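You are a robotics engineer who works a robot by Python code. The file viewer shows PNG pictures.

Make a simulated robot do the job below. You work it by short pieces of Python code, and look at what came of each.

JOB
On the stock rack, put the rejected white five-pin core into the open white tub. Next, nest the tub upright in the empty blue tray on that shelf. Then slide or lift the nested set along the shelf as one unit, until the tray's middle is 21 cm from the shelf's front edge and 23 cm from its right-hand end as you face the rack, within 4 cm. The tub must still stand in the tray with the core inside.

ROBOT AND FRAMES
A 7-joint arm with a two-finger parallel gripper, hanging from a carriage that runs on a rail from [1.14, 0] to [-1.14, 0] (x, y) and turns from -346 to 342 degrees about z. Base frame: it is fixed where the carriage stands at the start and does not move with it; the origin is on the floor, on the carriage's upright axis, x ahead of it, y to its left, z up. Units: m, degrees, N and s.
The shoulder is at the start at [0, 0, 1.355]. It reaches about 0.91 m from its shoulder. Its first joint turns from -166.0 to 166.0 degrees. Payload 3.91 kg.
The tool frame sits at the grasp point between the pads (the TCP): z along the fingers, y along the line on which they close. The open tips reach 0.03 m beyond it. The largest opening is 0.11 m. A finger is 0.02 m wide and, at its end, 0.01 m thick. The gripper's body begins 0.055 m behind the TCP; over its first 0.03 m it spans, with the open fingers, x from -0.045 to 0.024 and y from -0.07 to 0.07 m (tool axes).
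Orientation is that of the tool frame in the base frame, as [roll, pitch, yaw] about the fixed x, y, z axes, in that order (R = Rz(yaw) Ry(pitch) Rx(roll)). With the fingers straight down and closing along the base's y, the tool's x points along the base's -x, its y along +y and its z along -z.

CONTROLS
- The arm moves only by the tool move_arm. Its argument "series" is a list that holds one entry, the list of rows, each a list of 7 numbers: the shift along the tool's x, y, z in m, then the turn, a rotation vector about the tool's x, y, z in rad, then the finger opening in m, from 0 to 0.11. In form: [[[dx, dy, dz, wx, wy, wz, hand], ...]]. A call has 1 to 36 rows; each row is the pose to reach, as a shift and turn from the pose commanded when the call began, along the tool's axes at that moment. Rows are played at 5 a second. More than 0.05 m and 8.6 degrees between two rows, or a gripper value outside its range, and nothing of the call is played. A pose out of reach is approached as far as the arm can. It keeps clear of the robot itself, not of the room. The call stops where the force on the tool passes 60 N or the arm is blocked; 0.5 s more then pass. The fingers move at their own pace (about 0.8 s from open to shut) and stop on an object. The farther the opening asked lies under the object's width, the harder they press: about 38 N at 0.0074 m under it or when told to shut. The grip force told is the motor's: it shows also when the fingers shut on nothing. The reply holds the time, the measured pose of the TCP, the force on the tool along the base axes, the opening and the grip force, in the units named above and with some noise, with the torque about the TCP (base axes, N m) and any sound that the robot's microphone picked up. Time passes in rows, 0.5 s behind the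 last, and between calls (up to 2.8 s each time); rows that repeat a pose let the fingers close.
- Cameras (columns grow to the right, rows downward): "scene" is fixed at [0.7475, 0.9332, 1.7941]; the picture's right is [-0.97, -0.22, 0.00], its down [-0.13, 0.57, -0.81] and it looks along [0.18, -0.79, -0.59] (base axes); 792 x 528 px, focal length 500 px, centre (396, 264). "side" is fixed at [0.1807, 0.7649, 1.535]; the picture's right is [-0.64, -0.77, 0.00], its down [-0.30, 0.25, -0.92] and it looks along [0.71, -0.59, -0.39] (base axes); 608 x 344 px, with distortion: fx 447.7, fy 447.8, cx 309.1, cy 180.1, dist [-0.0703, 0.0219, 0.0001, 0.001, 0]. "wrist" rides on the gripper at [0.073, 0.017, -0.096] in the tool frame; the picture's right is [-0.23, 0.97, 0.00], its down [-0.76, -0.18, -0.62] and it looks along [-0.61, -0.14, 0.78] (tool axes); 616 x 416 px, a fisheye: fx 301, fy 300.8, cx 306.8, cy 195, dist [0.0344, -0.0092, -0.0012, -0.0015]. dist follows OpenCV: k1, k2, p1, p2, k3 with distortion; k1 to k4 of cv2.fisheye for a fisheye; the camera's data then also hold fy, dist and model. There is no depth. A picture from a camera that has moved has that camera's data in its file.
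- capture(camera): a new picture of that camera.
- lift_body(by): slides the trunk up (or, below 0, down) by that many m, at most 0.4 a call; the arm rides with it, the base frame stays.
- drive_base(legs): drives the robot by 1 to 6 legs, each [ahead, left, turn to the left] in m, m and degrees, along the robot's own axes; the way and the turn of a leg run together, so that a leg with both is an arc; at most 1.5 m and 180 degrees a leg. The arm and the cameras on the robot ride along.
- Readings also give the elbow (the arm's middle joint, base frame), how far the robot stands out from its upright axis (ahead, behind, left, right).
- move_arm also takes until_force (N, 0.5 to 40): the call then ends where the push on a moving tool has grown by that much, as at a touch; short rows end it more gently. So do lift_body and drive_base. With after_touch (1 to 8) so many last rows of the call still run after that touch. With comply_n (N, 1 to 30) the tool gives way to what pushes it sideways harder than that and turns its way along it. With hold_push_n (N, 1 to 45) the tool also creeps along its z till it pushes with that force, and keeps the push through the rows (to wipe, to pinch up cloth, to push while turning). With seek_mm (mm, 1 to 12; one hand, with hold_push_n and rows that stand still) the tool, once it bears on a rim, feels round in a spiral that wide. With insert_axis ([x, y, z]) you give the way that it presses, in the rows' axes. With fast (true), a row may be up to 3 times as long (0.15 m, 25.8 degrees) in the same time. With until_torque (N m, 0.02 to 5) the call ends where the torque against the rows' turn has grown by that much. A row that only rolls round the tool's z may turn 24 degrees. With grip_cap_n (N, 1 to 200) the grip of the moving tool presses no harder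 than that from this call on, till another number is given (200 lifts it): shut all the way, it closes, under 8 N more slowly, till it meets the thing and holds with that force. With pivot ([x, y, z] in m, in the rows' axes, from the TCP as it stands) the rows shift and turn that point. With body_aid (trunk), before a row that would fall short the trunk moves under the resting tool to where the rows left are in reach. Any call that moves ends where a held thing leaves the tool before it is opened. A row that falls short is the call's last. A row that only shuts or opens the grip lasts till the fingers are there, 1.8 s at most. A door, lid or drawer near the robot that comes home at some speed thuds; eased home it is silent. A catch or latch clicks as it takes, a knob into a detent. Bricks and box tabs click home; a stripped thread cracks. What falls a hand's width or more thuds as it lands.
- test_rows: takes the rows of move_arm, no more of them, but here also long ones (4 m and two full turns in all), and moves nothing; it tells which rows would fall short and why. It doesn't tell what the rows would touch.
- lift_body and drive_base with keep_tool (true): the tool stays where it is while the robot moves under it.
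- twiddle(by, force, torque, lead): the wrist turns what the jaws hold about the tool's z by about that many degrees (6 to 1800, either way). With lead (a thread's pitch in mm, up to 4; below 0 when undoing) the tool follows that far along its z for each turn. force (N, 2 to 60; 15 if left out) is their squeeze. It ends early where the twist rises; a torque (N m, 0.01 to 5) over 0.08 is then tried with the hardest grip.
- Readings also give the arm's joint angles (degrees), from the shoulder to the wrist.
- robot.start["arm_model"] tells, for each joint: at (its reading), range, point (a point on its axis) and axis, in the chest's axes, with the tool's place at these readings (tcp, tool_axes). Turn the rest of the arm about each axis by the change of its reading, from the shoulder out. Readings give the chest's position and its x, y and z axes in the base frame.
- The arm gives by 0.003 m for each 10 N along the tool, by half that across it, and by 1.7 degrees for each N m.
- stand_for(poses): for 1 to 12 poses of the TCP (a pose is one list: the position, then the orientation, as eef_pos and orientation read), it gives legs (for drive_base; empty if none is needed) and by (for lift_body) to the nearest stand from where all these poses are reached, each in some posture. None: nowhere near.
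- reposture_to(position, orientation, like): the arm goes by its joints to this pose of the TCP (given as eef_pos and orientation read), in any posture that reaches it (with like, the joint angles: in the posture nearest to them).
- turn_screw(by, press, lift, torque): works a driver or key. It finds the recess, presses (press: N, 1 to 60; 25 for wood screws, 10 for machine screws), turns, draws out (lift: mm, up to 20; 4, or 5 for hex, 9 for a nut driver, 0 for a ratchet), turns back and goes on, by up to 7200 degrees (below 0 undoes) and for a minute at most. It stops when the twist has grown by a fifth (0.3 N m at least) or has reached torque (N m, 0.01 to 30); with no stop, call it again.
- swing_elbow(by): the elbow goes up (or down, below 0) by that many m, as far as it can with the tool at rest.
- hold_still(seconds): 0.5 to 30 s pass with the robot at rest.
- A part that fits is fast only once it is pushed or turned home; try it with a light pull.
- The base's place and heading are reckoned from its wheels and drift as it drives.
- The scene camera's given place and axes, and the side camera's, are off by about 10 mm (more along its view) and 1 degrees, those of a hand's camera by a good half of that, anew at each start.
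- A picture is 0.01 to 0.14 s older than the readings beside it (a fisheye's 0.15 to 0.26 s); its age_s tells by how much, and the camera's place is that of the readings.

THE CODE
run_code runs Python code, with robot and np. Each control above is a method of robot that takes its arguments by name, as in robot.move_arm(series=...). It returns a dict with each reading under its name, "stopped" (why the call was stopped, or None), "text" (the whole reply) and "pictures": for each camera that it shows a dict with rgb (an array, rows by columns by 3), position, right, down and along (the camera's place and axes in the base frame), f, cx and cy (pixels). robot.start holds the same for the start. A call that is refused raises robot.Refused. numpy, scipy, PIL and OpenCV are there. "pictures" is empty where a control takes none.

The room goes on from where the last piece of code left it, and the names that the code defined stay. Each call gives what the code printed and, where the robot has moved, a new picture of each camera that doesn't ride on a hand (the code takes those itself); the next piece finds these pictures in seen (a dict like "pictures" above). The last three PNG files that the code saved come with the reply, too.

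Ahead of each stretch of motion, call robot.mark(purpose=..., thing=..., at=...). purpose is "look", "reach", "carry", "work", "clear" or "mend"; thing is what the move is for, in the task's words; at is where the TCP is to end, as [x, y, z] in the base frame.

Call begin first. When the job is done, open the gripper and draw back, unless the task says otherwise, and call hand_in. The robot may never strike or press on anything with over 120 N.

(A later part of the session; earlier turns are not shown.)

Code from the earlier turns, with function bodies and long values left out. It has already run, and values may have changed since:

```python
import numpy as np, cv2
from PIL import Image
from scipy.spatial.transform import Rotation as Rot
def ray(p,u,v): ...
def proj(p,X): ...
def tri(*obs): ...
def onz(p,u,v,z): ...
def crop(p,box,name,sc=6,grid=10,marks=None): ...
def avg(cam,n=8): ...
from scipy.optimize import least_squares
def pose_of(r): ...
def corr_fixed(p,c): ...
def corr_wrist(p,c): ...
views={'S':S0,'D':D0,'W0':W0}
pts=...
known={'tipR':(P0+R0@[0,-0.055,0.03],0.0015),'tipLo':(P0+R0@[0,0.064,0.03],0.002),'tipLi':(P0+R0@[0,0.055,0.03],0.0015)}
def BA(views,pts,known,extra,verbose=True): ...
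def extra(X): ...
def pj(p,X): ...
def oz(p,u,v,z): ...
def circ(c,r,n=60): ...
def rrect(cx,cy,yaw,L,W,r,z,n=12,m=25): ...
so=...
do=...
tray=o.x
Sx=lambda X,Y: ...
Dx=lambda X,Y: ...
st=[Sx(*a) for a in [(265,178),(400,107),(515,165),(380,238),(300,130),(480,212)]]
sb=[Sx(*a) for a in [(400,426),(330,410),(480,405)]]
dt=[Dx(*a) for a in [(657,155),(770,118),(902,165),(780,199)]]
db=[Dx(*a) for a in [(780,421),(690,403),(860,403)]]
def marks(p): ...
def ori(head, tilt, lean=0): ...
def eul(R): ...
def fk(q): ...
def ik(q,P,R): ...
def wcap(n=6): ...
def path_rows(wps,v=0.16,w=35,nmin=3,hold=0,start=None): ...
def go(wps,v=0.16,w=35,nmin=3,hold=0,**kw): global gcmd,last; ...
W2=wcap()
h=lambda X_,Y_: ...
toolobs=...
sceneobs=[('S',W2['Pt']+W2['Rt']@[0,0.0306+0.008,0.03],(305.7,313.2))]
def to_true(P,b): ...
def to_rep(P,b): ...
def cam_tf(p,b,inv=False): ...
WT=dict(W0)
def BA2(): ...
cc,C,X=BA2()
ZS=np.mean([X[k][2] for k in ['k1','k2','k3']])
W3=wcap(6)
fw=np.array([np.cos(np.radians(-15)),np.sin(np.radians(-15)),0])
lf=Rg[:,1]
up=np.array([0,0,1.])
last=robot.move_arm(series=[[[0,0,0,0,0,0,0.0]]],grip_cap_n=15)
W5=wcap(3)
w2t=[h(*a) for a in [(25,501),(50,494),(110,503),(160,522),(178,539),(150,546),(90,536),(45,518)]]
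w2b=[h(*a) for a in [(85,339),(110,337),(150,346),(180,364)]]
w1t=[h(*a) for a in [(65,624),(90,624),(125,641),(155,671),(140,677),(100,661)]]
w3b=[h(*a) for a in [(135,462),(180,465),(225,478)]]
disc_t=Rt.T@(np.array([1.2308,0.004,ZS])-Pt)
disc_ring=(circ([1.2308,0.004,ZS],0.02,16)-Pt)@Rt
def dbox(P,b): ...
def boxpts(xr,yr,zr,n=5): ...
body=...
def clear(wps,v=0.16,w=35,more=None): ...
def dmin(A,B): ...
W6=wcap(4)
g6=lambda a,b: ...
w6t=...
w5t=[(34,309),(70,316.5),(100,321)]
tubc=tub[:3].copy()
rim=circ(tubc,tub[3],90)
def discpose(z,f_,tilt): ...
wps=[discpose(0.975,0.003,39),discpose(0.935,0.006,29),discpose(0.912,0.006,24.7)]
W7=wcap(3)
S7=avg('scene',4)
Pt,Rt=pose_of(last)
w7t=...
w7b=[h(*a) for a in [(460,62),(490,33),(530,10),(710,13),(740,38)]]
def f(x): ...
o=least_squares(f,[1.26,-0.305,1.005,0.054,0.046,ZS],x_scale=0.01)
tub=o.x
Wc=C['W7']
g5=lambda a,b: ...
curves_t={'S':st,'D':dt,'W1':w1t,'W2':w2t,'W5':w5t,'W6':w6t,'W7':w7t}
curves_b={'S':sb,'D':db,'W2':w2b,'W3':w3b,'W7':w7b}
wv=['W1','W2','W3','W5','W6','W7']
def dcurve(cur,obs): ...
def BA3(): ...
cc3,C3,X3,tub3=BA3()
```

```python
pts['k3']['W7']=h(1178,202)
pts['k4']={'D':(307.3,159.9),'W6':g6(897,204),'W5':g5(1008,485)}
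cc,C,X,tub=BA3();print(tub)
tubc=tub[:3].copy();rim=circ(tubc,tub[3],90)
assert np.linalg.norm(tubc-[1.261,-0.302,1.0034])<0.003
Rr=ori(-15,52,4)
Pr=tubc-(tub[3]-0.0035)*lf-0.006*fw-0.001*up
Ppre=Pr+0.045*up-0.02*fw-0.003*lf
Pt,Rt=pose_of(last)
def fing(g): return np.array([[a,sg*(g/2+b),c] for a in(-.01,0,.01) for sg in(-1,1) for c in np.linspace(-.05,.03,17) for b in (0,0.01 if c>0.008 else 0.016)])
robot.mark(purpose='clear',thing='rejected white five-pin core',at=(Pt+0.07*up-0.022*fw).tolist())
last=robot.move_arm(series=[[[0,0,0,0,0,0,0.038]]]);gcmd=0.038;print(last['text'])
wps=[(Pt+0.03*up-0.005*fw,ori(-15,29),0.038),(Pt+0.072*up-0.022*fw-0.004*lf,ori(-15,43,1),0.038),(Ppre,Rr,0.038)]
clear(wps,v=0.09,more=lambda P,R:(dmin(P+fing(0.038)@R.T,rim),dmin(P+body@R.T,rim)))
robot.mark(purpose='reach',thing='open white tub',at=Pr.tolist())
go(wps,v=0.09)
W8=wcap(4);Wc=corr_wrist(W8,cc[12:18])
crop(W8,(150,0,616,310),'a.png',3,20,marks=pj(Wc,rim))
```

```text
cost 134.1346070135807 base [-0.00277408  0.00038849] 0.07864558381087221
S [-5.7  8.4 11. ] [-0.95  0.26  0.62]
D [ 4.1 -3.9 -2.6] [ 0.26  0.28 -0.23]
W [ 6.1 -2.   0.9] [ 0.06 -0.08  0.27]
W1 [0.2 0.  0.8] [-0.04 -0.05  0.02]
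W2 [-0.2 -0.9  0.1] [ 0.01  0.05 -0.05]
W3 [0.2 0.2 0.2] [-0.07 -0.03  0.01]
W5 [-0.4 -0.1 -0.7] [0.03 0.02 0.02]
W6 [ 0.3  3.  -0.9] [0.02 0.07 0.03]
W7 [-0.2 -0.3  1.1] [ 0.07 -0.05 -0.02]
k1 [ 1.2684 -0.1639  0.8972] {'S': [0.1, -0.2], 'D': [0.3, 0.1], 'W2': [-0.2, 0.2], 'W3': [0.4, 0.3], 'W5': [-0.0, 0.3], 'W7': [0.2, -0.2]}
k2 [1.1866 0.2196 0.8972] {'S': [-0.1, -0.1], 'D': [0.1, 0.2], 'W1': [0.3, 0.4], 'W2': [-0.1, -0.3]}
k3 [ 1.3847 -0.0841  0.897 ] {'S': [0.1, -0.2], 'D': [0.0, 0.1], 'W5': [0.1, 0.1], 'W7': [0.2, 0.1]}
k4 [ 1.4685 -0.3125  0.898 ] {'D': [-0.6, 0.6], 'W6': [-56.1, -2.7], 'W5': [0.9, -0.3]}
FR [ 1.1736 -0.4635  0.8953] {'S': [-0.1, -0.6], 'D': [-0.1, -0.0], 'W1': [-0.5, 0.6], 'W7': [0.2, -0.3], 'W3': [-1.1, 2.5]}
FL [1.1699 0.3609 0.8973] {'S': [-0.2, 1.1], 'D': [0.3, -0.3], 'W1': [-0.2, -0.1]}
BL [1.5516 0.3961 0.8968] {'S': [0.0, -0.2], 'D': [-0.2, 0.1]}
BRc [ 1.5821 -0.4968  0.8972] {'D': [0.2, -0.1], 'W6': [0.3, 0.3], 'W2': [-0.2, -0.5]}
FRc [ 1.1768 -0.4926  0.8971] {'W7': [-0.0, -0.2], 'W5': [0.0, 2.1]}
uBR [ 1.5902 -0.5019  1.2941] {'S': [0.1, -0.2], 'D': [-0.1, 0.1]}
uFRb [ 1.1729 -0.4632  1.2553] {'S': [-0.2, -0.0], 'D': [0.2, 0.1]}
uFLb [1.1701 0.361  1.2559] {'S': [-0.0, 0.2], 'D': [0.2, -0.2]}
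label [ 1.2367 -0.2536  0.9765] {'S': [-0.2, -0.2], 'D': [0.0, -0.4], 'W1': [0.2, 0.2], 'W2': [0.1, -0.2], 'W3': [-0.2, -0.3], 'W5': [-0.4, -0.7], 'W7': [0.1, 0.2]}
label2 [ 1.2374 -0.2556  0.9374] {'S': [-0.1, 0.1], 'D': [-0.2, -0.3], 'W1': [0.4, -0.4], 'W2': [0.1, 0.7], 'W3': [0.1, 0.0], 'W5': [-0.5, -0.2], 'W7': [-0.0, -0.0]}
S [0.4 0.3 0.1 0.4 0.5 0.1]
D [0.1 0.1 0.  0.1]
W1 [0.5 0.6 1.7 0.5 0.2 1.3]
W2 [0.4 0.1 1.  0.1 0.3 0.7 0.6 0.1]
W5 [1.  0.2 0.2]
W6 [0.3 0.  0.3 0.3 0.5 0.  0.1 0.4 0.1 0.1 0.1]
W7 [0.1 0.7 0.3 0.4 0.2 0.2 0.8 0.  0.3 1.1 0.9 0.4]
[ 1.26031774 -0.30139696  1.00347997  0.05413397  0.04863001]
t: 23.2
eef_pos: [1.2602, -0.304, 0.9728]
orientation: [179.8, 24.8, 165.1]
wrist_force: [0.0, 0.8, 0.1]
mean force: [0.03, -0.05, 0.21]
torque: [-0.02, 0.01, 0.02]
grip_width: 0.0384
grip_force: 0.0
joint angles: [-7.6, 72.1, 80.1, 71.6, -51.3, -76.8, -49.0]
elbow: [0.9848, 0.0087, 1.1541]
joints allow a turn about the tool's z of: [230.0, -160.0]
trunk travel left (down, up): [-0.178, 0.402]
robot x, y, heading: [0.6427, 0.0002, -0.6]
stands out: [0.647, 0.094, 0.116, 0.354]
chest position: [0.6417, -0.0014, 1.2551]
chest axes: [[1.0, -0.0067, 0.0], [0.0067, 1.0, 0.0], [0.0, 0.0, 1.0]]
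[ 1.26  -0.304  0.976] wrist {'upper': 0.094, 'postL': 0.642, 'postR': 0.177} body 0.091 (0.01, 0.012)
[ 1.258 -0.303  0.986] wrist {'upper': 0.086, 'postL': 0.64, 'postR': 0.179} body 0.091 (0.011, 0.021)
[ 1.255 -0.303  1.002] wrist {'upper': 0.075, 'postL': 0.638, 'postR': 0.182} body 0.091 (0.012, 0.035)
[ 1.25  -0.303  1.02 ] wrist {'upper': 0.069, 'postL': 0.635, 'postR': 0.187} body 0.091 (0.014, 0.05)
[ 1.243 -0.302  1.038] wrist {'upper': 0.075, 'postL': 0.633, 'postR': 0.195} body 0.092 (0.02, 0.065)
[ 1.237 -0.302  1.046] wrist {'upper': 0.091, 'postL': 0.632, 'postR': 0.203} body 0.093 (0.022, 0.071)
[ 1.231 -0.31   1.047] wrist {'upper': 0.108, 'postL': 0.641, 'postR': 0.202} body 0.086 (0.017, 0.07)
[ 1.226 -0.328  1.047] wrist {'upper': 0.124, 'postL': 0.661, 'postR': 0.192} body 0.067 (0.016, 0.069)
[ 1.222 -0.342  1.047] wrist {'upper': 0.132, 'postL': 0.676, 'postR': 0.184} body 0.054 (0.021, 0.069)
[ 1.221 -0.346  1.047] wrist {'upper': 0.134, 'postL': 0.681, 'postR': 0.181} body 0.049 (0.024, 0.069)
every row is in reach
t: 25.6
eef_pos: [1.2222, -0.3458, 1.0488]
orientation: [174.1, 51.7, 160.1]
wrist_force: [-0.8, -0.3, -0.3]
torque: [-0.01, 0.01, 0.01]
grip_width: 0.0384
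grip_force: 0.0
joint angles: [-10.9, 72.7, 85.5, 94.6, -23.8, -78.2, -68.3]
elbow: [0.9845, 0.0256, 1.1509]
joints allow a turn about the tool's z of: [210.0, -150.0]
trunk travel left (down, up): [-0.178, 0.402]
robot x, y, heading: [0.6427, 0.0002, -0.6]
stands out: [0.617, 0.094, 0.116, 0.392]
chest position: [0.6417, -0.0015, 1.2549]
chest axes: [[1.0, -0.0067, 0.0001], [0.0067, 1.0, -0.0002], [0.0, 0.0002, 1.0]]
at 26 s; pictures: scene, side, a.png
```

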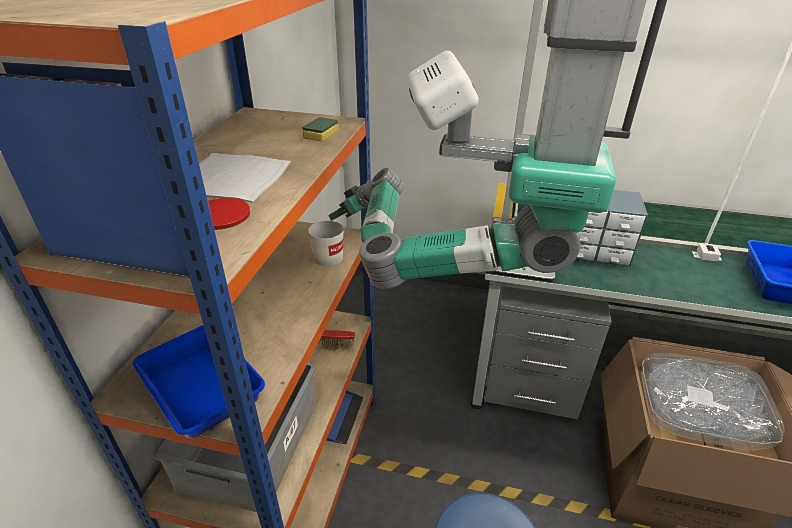

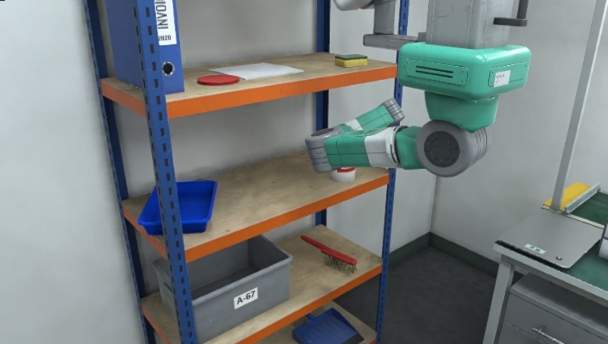

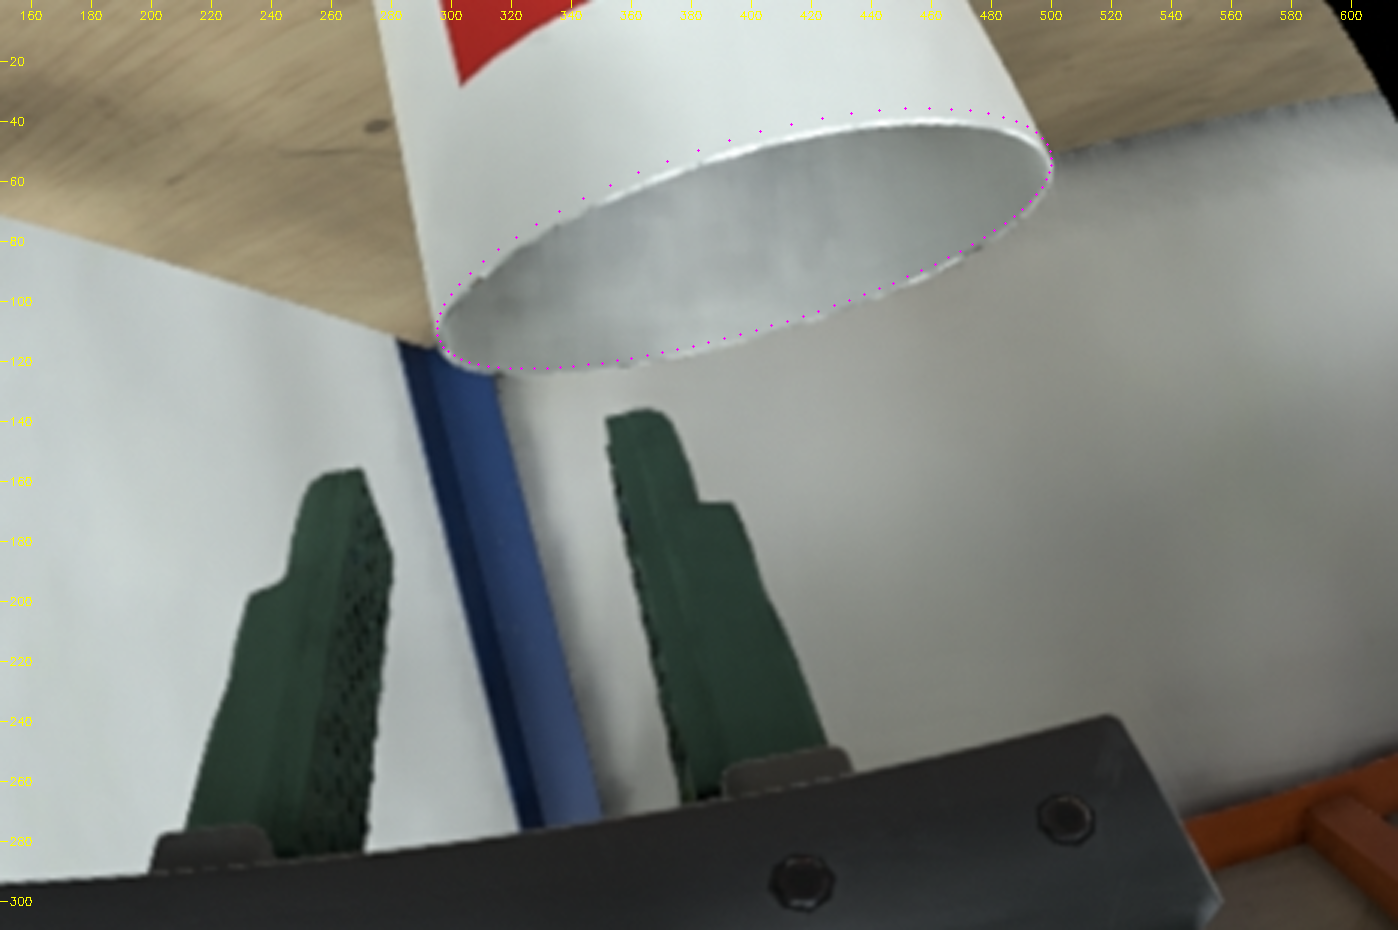

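```python
go([(Pr,Rr,0.034)],v=0.07)
W9=wcap(3);Wc=corr_wrist(W9,cc[12:18])
crop(W9,(150,0,616,310),'a.png',3,20,marks=pj(Wc,rim))
```

```text
t: 27.3
eef_pos: [1.2409, -0.3486, 1.0023]
orientation: [172.9, 51.8, 159.2]
wrist_force: [-0.4, 0.5, 0.2]
torque: [-0.04, 0.02, -0.02]
grip_width: 0.0353
grip_force: 0.2
joint angles: [-9.3, 69.9, 88.1, 87.8, -20.3, -72.3, -68.7]
elbow: [0.9803, 0.0146, 1.1344]
joints allow a turn about the tool's z of: [290.0, -150.0]
trunk travel left (down, up): [-0.178, 0.402]
robot x, y, heading: [0.6427, 0.0002, -0.6]
stands out: [0.637, 0.094, 0.116, 0.395]
chest position: [0.6417, -0.0014, 1.2552]
chest axes: [[1.0, -0.0068, 0.0], [0.0068, 1.0, 0.0], [0.0, 0.0, 1.0]]
at 27 s; pictures: scene, side, a.png
```

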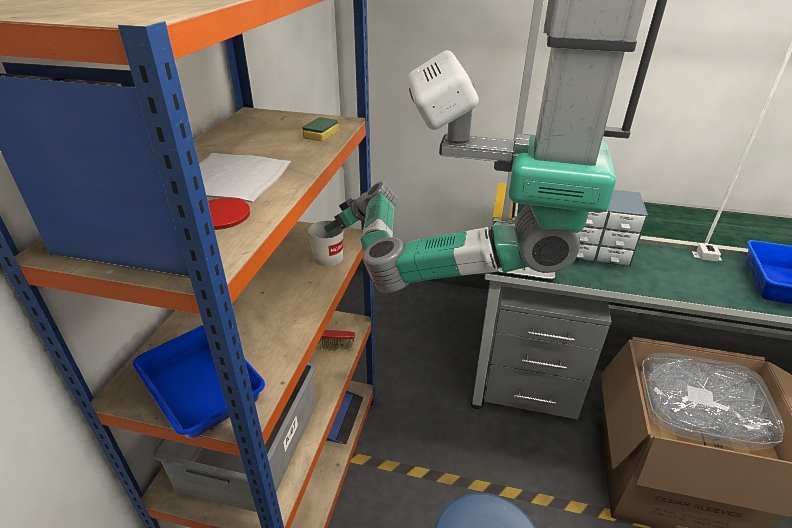

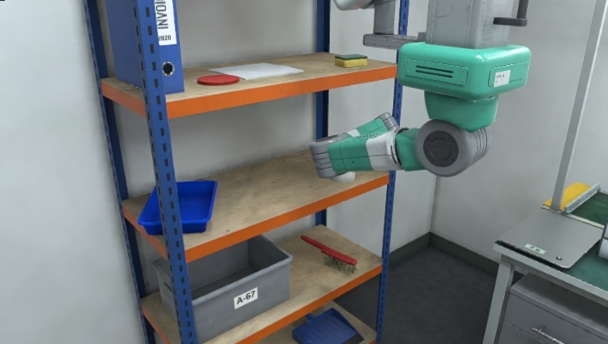

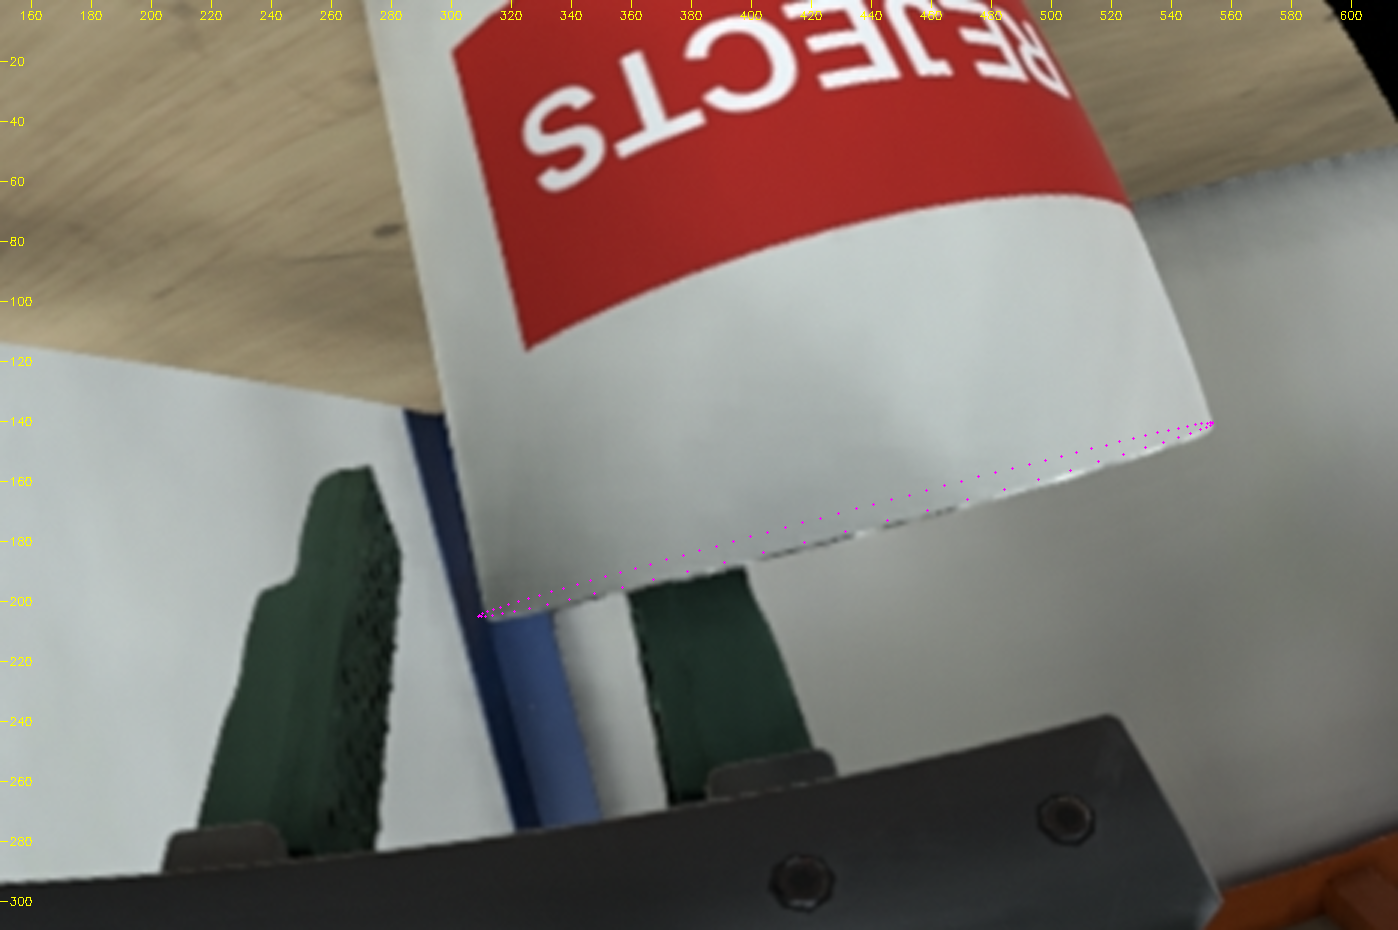

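```python
last=robot.move_arm(series=[[[0,0,0,0,0,0,0.0]]],grip_cap_n=18);gcmd=0.0;print(last['text'])
W10=wcap(3);Wc=corr_wrist(W10,cc[12:18])
crop(W10,(150,0,616,310),'a.png',3,20,marks=pj(Wc,rim))
w2o=[h(*a) for a in [(1165,150),(1205,205),(1228,255),(1130,332),(1047,393),(985,428)]]
def f(x): 
    c=rrect(*x); return np.r_[dcurve(pj(C['S'],c),so),dcurve(pj(C['D'],c),do)]
o=least_squares(f,tray,x_scale=0.01);tray=o.x;print('tray',tray,np.degrees(tray[2]),np.round(o.fun,1))
S10=avg('scene',4)
crop(S10,(110,205,390,450),'b.png',4,marks=pj(C['S'],rrect(*tray)))
crop(W2,(400,40,616,240),'c.png',5,marks=pj(C['W2'],rrect(*tray)))
```

```text
t: 29.3
eef_pos: [1.2408, -0.3488, 1.0024]
orientation: [173.0, 51.8, 159.2]
wrist_force: [-0.5, -0.1, 0.3]
mean force: [0.17, 0.0, 0.06]
torque: [-0.01, 0.05, 0.0]
grip_width: 0.0087
grip_force: 22.7
joint angles: [-9.3, 69.9, 88.0, 87.8, -20.4, -72.4, -68.7]
elbow: [0.9803, 0.0146, 1.1344]
joints allow a turn about the tool's z of: [290.0, -150.0]
trunk travel left (down, up): [-0.178, 0.402]
robot x, y, heading: [0.6427, 0.0002, -0.6]
stands out: [0.633, 0.094, 0.116, 0.395]
chest position: [0.6416, -0.0014, 1.2552]
chest axes: [[1.0, -0.0068, 0.0], [0.0068, 1.0, 0.0], [0.0, 0.0, 1.0]]
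tray [ 1.36525053  0.27338097 -0.59644695  0.2871297   0.20237811  0.02108271
  0.94384585] -34.17389294700709 [0.3 0.4 0.2 0.4 0.2 0.2 0.6 0.8 0.1 0.3 0.6 0.3 0.3 0.1 0.5 0.5 0.3 0.5
 0.5 0.3 0.6 0.2 0.1 0.3 0.5 0.1]
at 29 s; pictures: scene, side, a.png, b.png, c.png
```

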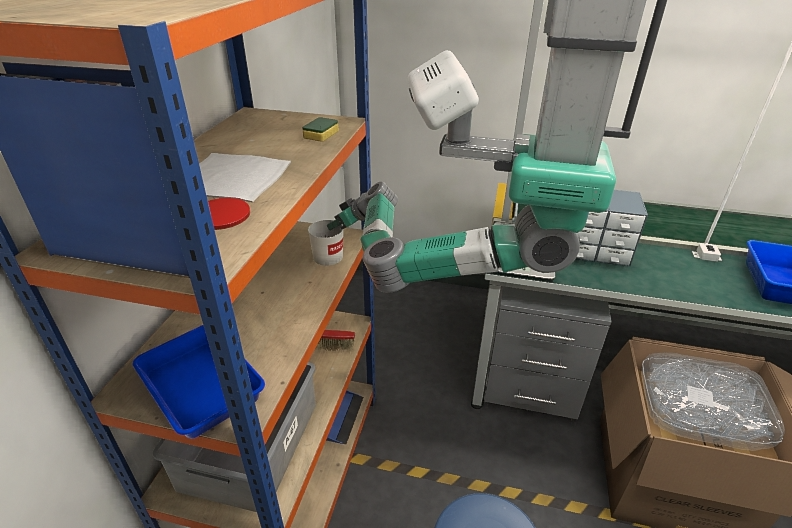

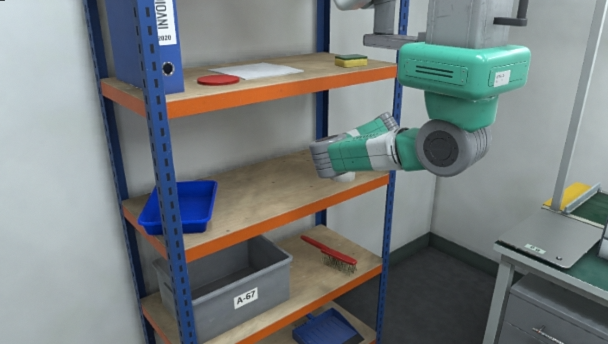

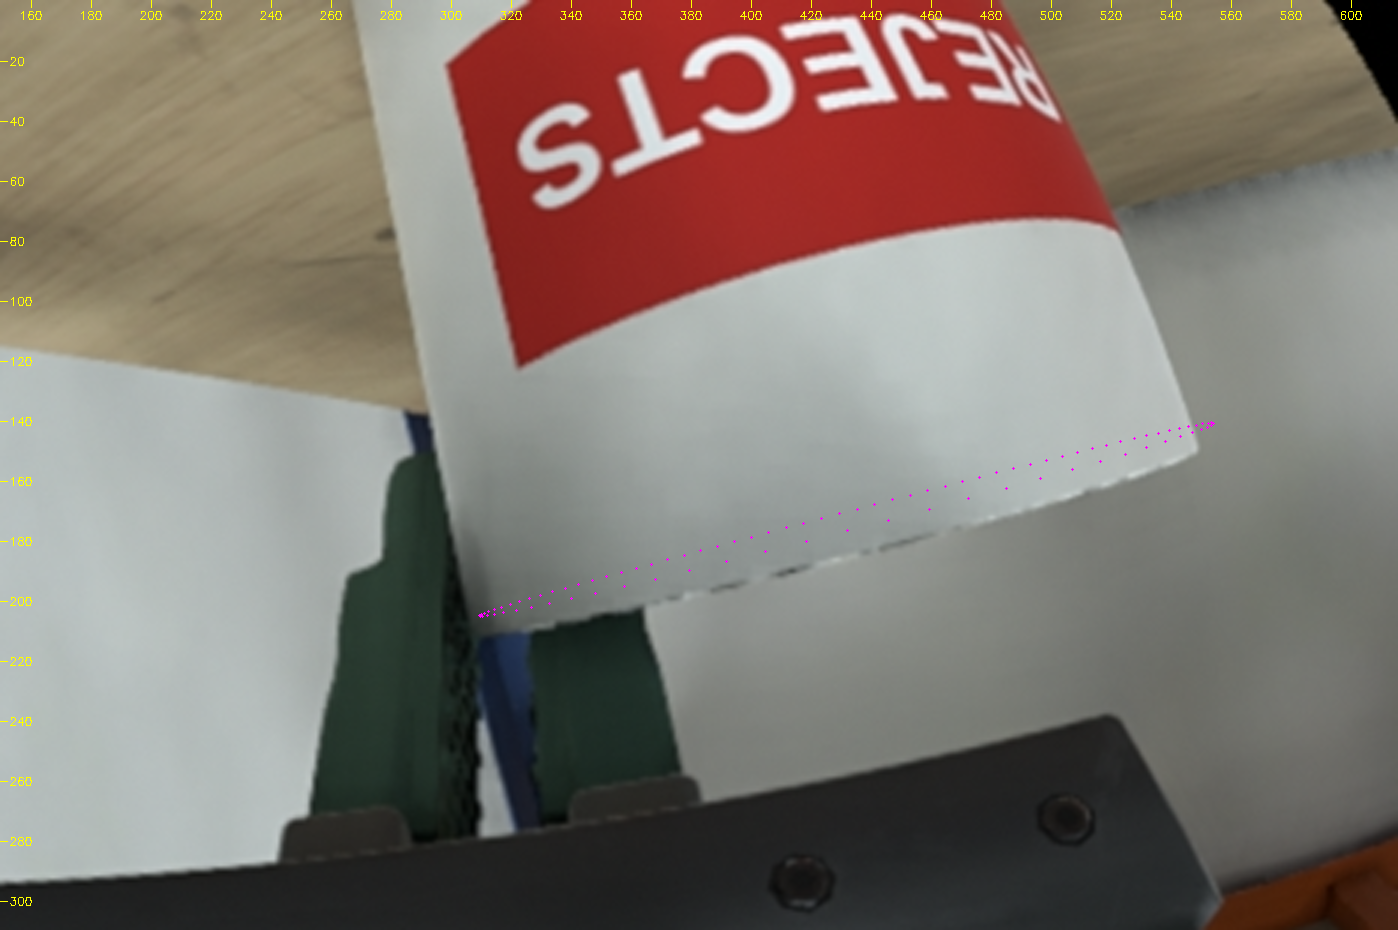

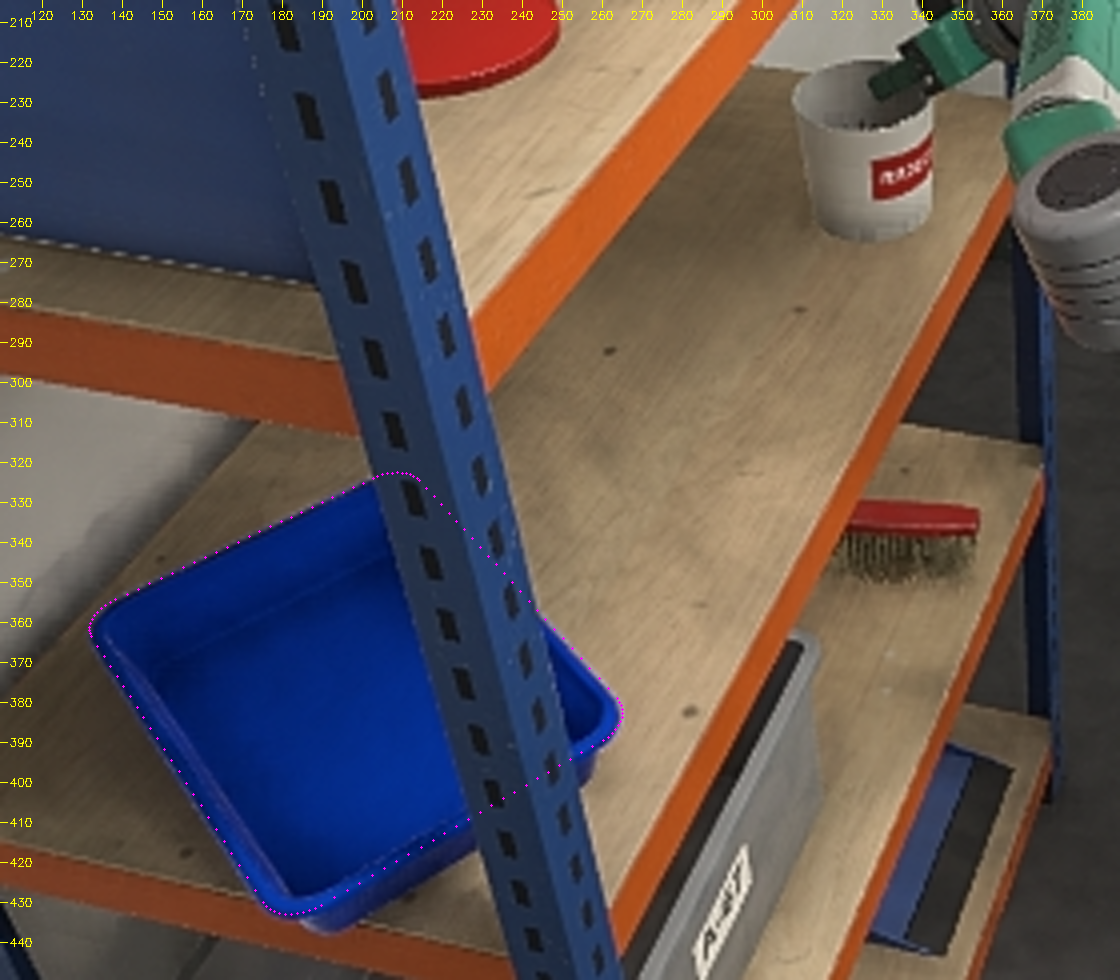

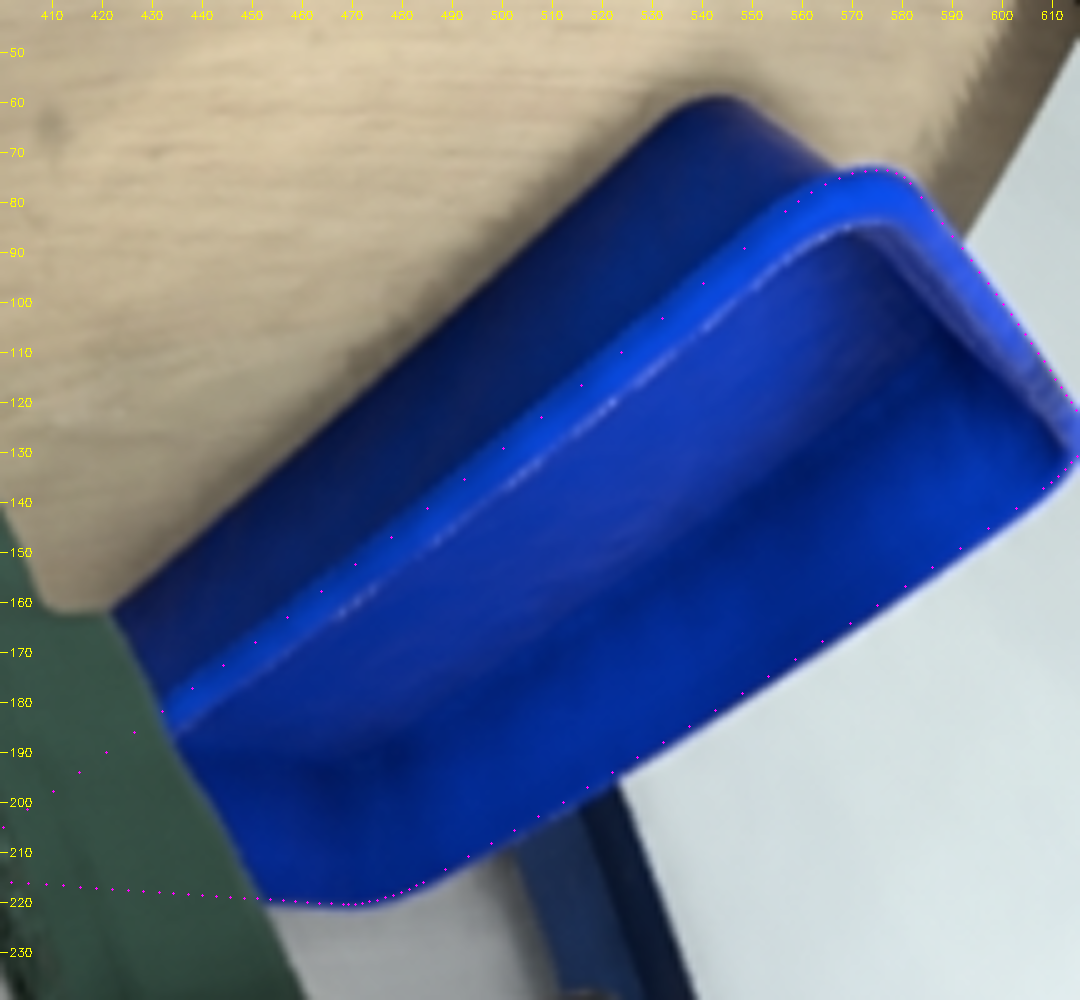

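```python
tu=np.array([np.cos(tray[2]),np.sin(tray[2]),0]);tv=np.cross(up,tu);tc=np.array([tray[0],tray[1],0])
for uv in [(422,161.3),(480,111),(530,65.5)]:
    P=oz(C['W2'],*uv,ZS+0.001)-tc;print('base edge',P@tu,P@tv)
Pt,Rt=pose_of(last);Ph,Rh=Pt.copy(),Rt.copy()
tubb=np.array([1.2605,-0.304,ZS]);tub_t=Rt.T@(tubb-Pt);tub_ring=(circ(tubb,0.049,30)-Pt)@Rt
trim=rrect(*tray[:3],tray[3]-0.008,tray[4]-0.008,0.018,0.948,12,80)
def tubpose(P,head,extra=0):
    R=Rot.from_euler('z',head+15,degrees=True).as_matrix()@Rot.from_rotvec(-np.radians(extra)*lf).as_matrix()@Rh
    return (np.array(P)-R@tub_t,R,0)
tg=tc+0.015*tu
wps=[tubpose([1.262,-0.295,0.925],-14,1),tubpose([1.30,-0.08,0.962],-3,4),tubpose([1.345,0.14,0.966],6,4),tubpose([tg[0],tg[1],0.964],10,4)]
more=lambda P,R:(dmin(P+tub_ring@R.T,trim),dmin(P+body@R.T,trim))
clear(wps,v=0.15,more=more)
robot.mark(purpose='carry',thing='white tub with the core',at=tubpose([tg[0],tg[1],ZS+0.003],10)[0].tolist())
go(wps,v=0.15)
W11=wcap(3);Wc=corr_wrist(W11,cc[12:18])
crop(W11,(0,0,616,310),'a.png',2,20,marks=pj(Wc,rrect(*tray)))
S11=avg('scene',4);crop(S11,(110,205,390,450),'b.png',4,marks=pj(C['S'],rrect(*tray)))
```

```text
base edge 0.07352808201728181 -0.0799592000306883
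base edge -0.031365566652210644 -0.08025460893417738
base edge -0.1074764202680176 -0.08008915465390364
[ 1.241 -0.347  1.009] wrist {'upper': 0.15, 'postL': 0.68, 'postR': 0.169} body 0.048 (0.406, 0.45)
[ 1.241 -0.342  1.027] wrist {'upper': 0.138, 'postL': 0.676, 'postR': 0.174} body 0.053 (0.399, 0.45)
[ 1.243 -0.327  1.038] wrist {'upper': 0.131, 'postL': 0.664, 'postR': 0.184} body 0.067 (0.384, 0.44)
[ 1.246 -0.306  1.046] wrist {'upper': 0.126, 'postL': 0.646, 'postR': 0.199} body 0.088 (0.362, 0.424)
[ 1.251 -0.278  1.052] wrist {'upper': 0.12, 'postL': 0.623, 'postR': 0.219} body 0.1 (0.334, 0.403)
[ 1.257 -0.247  1.057] wrist {'upper': 0.114, 'postL': 0.596, 'postR': 0.242} body 0.096 (0.303, 0.379)
[ 1.264 -0.214  1.061] wrist {'upper': 0.108, 'postL': 0.567, 'postR': 0.267} body 0.092 (0.27, 0.353)
[ 1.271 -0.18   1.064] wrist {'upper': 0.102, 'postL': 0.537, 'postR': 0.294} body 0.09 (0.237, 0.327)
[ 1.278 -0.148  1.066] wrist {'upper': 0.097, 'postL': 0.509, 'postR': 0.32} body 0.088 (0.205, 0.302)
[ 1.285 -0.119  1.067] wrist {'upper': 0.093, 'postL': 0.483, 'postR': 0.344} body 0.087 (0.176, 0.28)
[ 1.291 -0.091  1.068] wrist {'upper': 0.089, 'postL': 0.458, 'postR': 0.367} body 0.086 (0.149, 0.258)
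[ 1.297 -0.062  1.068] wrist {'upper': 0.085, 'postL': 0.432, 'postR': 0.391} body 0.086 (0.123, 0.238)
[ 1.304 -0.034  1.069] wrist {'upper': 0.081, 'postL': 0.407, 'postR': 0.415} body 0.085 (0.096, 0.218)
[ 1.311 -0.005  1.07 ] wrist {'upper': 0.077, 'postL': 0.382, 'postR': 0.439} body 0.084 (0.07, 0.199)
[1.318 0.023 1.07 ] wrist {'upper': 0.075, 'postL': 0.356, 'postR': 0.464} body 0.084 (0.045, 0.182)
[1.325 0.052 1.07 ] wrist {'upper': 0.073, 'postL': 0.331, 'postR': 0.489} body 0.084 (0.024, 0.166)
[1.333 0.08  1.071] wrist {'upper': 0.071, 'postL': 0.305, 'postR': 0.514} body 0.083 (0.018, 0.153)
[1.34  0.108 1.07 ] wrist {'upper': 0.071, 'postL': 0.28, 'postR': 0.539} body 0.083 (0.016, 0.132)
[1.348 0.136 1.07 ] wrist {'upper': 0.072, 'postL': 0.255, 'postR': 0.564} body 0.084 (0.015, 0.113)
[1.356 0.164 1.07 ] wrist {'upper': 0.072, 'postL': 0.229, 'postR': 0.59} body 0.084 (0.014, 0.097)
[1.365 0.192 1.069] wrist {'upper': 0.073, 'postL': 0.204, 'postR': 0.615} body 0.085 (0.03, 0.086)
[1.37  0.209 1.069] wrist {'upper': 0.073, 'postL': 0.188, 'postR': 0.631} body 0.085 (0.045, 0.082)
[1.372 0.215 1.069] wrist {'upper': 0.073, 'postL': 0.183, 'postR': 0.636} body 0.085 (0.05, 0.081)
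every row is in reach
t: 34.3
eef_pos: [1.3695, 0.2159, 1.0677]
orientation: [172.2, 56.0, -176.2]
wrist_force: [0.2, -0.4, -0.9]
torque: [-0.03, -0.01, -0.02]
grip_width: 0.0087
grip_force: 22.4
joint angles: [-56.4, 76.6, 84.6, 77.8, -37.2, -48.1, -43.3]
elbow: [0.8664, 0.264, 1.174]
joints allow a turn about the tool's z of: [280.0, -290.0]
trunk travel left (down, up): [-0.178, 0.402]
robot x, y, heading: [0.6427, 0.0002, -0.6]
stands out: [0.756, 0.098, 0.344, 0.098]
chest position: [0.6416, -0.0013, 1.2552]
chest axes: [[1.0, -0.0068, 0.0], [0.0068, 1.0, 0.0], [0.0, 0.0, 1.0]]
at 34 s; pictures: scene, side, a.png, b.png
```

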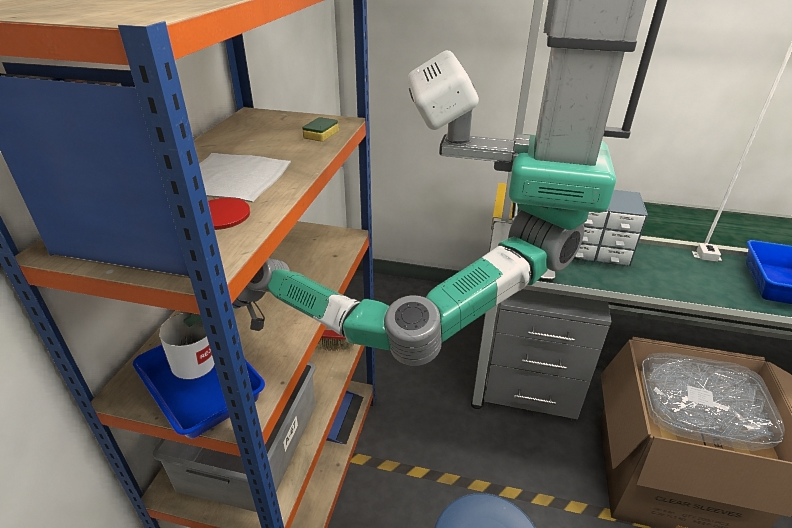

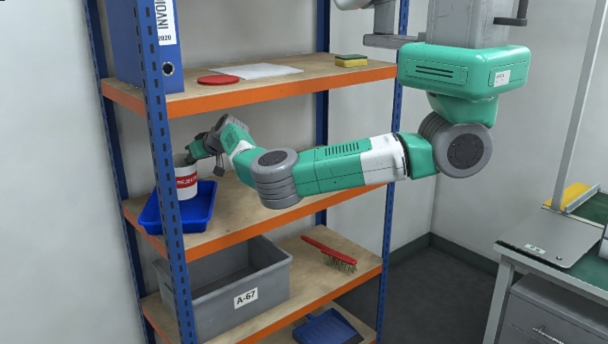

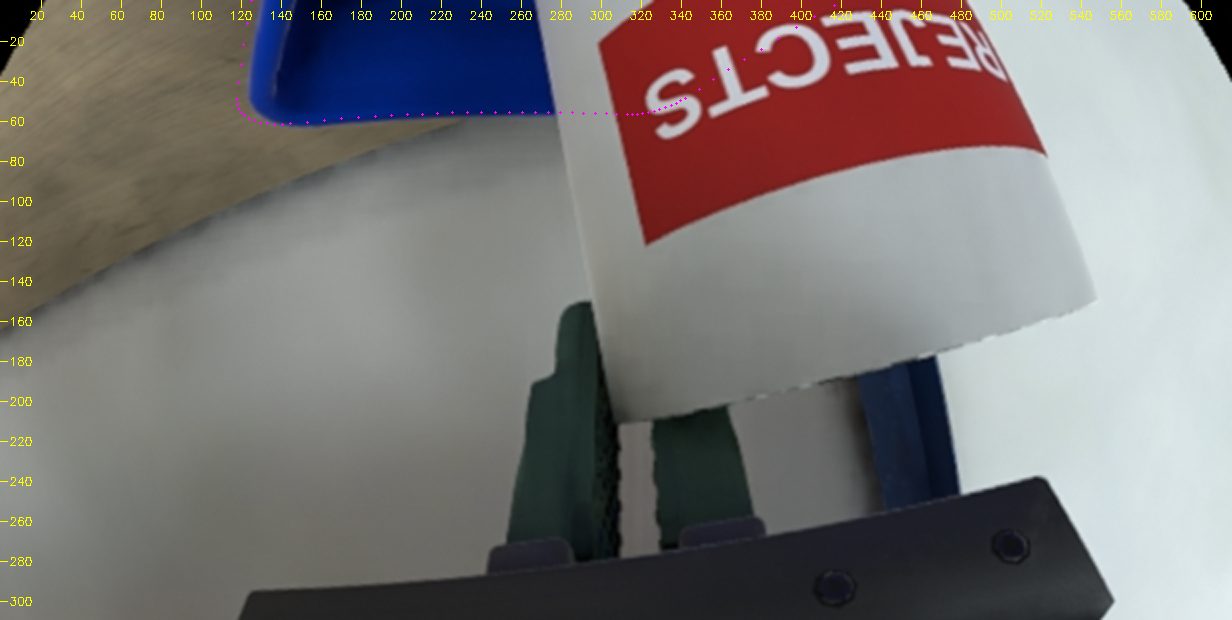

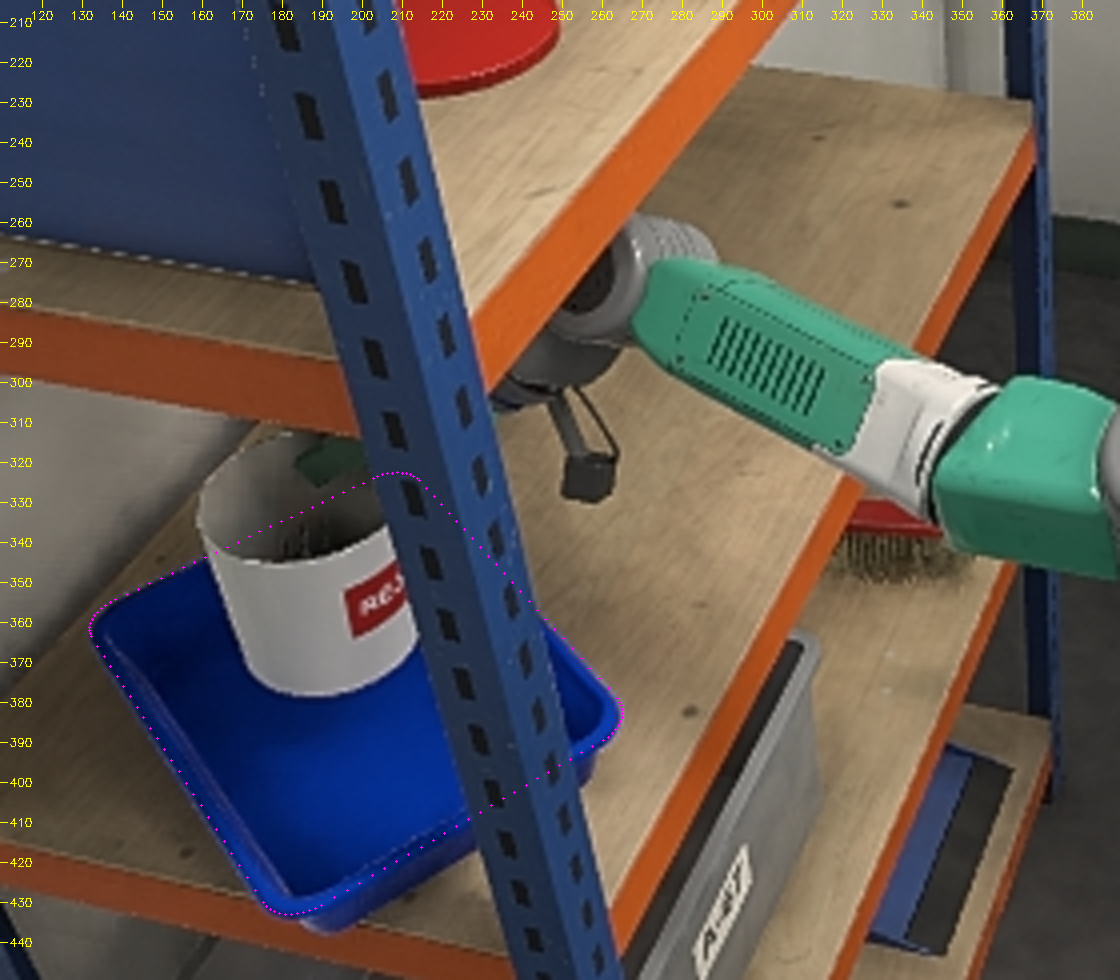

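```python
tg=tc+0.015*tu+0.004*tv
wps=[tubpose([tg[0],tg[1],0.909],10,0)]
clear(wps,v=0.07,more=more)
go(wps,v=0.07)
if not last['stopped']:
    go([tubpose([tg[0],tg[1],0.893],10,0)],v=0.012,until_force=2.5)
W12=wcap(3);Wc=corr_wrist(W12,cc[12:18])
crop(W12,(0,0,616,310),'a.png',2,20,marks=pj(Wc,rrect(*tray)))
S12=avg('scene',4);crop(S12,(110,280,300,450),'b.png',6,marks=pj(C['S'],rrect(*tray)))
Pt,Rt=pose_of(last);print('tub base',Pt+Rt@tub_t)
```

```text
[1.37  0.216 1.065] wrist {'upper': 0.077, 'postL': 0.183, 'postR': 0.636} body 0.089 (0.05, 0.078)
[1.371 0.216 1.058] wrist {'upper': 0.082, 'postL': 0.182, 'postR': 0.637} body 0.095 (0.048, 0.072)
[1.374 0.217 1.047] wrist {'upper': 0.091, 'postL': 0.181, 'postR': 0.638} body 0.106 (0.047, 0.063)
[1.376 0.218 1.035] wrist {'upper': 0.1, 'postL': 0.18, 'postR': 0.639} body 0.109 (0.049, 0.053)
[1.379 0.219 1.024] wrist {'upper': 0.109, 'postL': 0.179, 'postR': 0.641} body 0.109 (0.054, 0.043)
[1.38  0.219 1.017] wrist {'upper': 0.114, 'postL': 0.178, 'postR': 0.642} body 0.11 (0.058, 0.037)
[1.381 0.219 1.014] wrist {'upper': 0.116, 'postL': 0.178, 'postR': 0.642} body 0.11 (0.059, 0.035)
every row is in reach
t: 36.2
eef_pos: [1.3792, 0.2179, 1.0132]
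orientation: [173.0, 51.2, -175.6]
wrist_force: [0.0, 0.4, 0.1]
torque: [-0.02, 0.01, 0.0]
grip_width: 0.0086
grip_force: 21.9
joint angles: [-52.3, 74.7, 86.4, 68.9, -40.9, -45.3, -39.1]
elbow: [0.8852, 0.2472, 1.165]
joints allow a turn about the tool's z of: [270.0, -280.0]
trunk travel left (down, up): [-0.178, 0.402]
robot x, y, heading: [0.6427, 0.0002, -0.6]
stands out: [0.767, 0.099, 0.325, 0.099]
chest position: [0.6414, 0.0007, 1.2558]
chest axes: [[1.0, -0.0067, -0.0001], [0.0067, 1.0, 0.0], [0.0001, 0.0, 1.0]]
t: 38.0
eef_pos: [1.3806, 0.2197, 1.0052]
orientation: [173.7, 51.9, -175.2]
wrist_force: [-0.3, -0.2, 0.3]
torque: [-0.02, 0.0, -0.02]
grip_width: 0.0085
grip_force: 21.7
joint angles: [-52.2, 73.7, 86.6, 68.1, -40.0, -43.9, -39.5]
elbow: [0.8838, 0.2439, 1.1593]
joints allow a turn about the tool's z of: [270.0, -280.0]
trunk travel left (down, up): [-0.178, 0.402]
robot x, y, heading: [0.6427, 0.0002, -0.6]
stands out: [0.768, 0.099, 0.324, 0.099]
chest position: [0.6416, 0.0007, 1.256]
chest axes: [[1.0, -0.0067, 0.0], [0.0067, 1.0, 0.0], [0.0, 0.0, 1.0]]
stopped in row 7: the force on the tool changed by as much as was asked; the commanded pose now lies on the row's line, as far along as the tool got
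tub base [1.37972504 0.26784806 0.8995239 ]
at 38 s; pictures: scene, side, a.png, b.png
```

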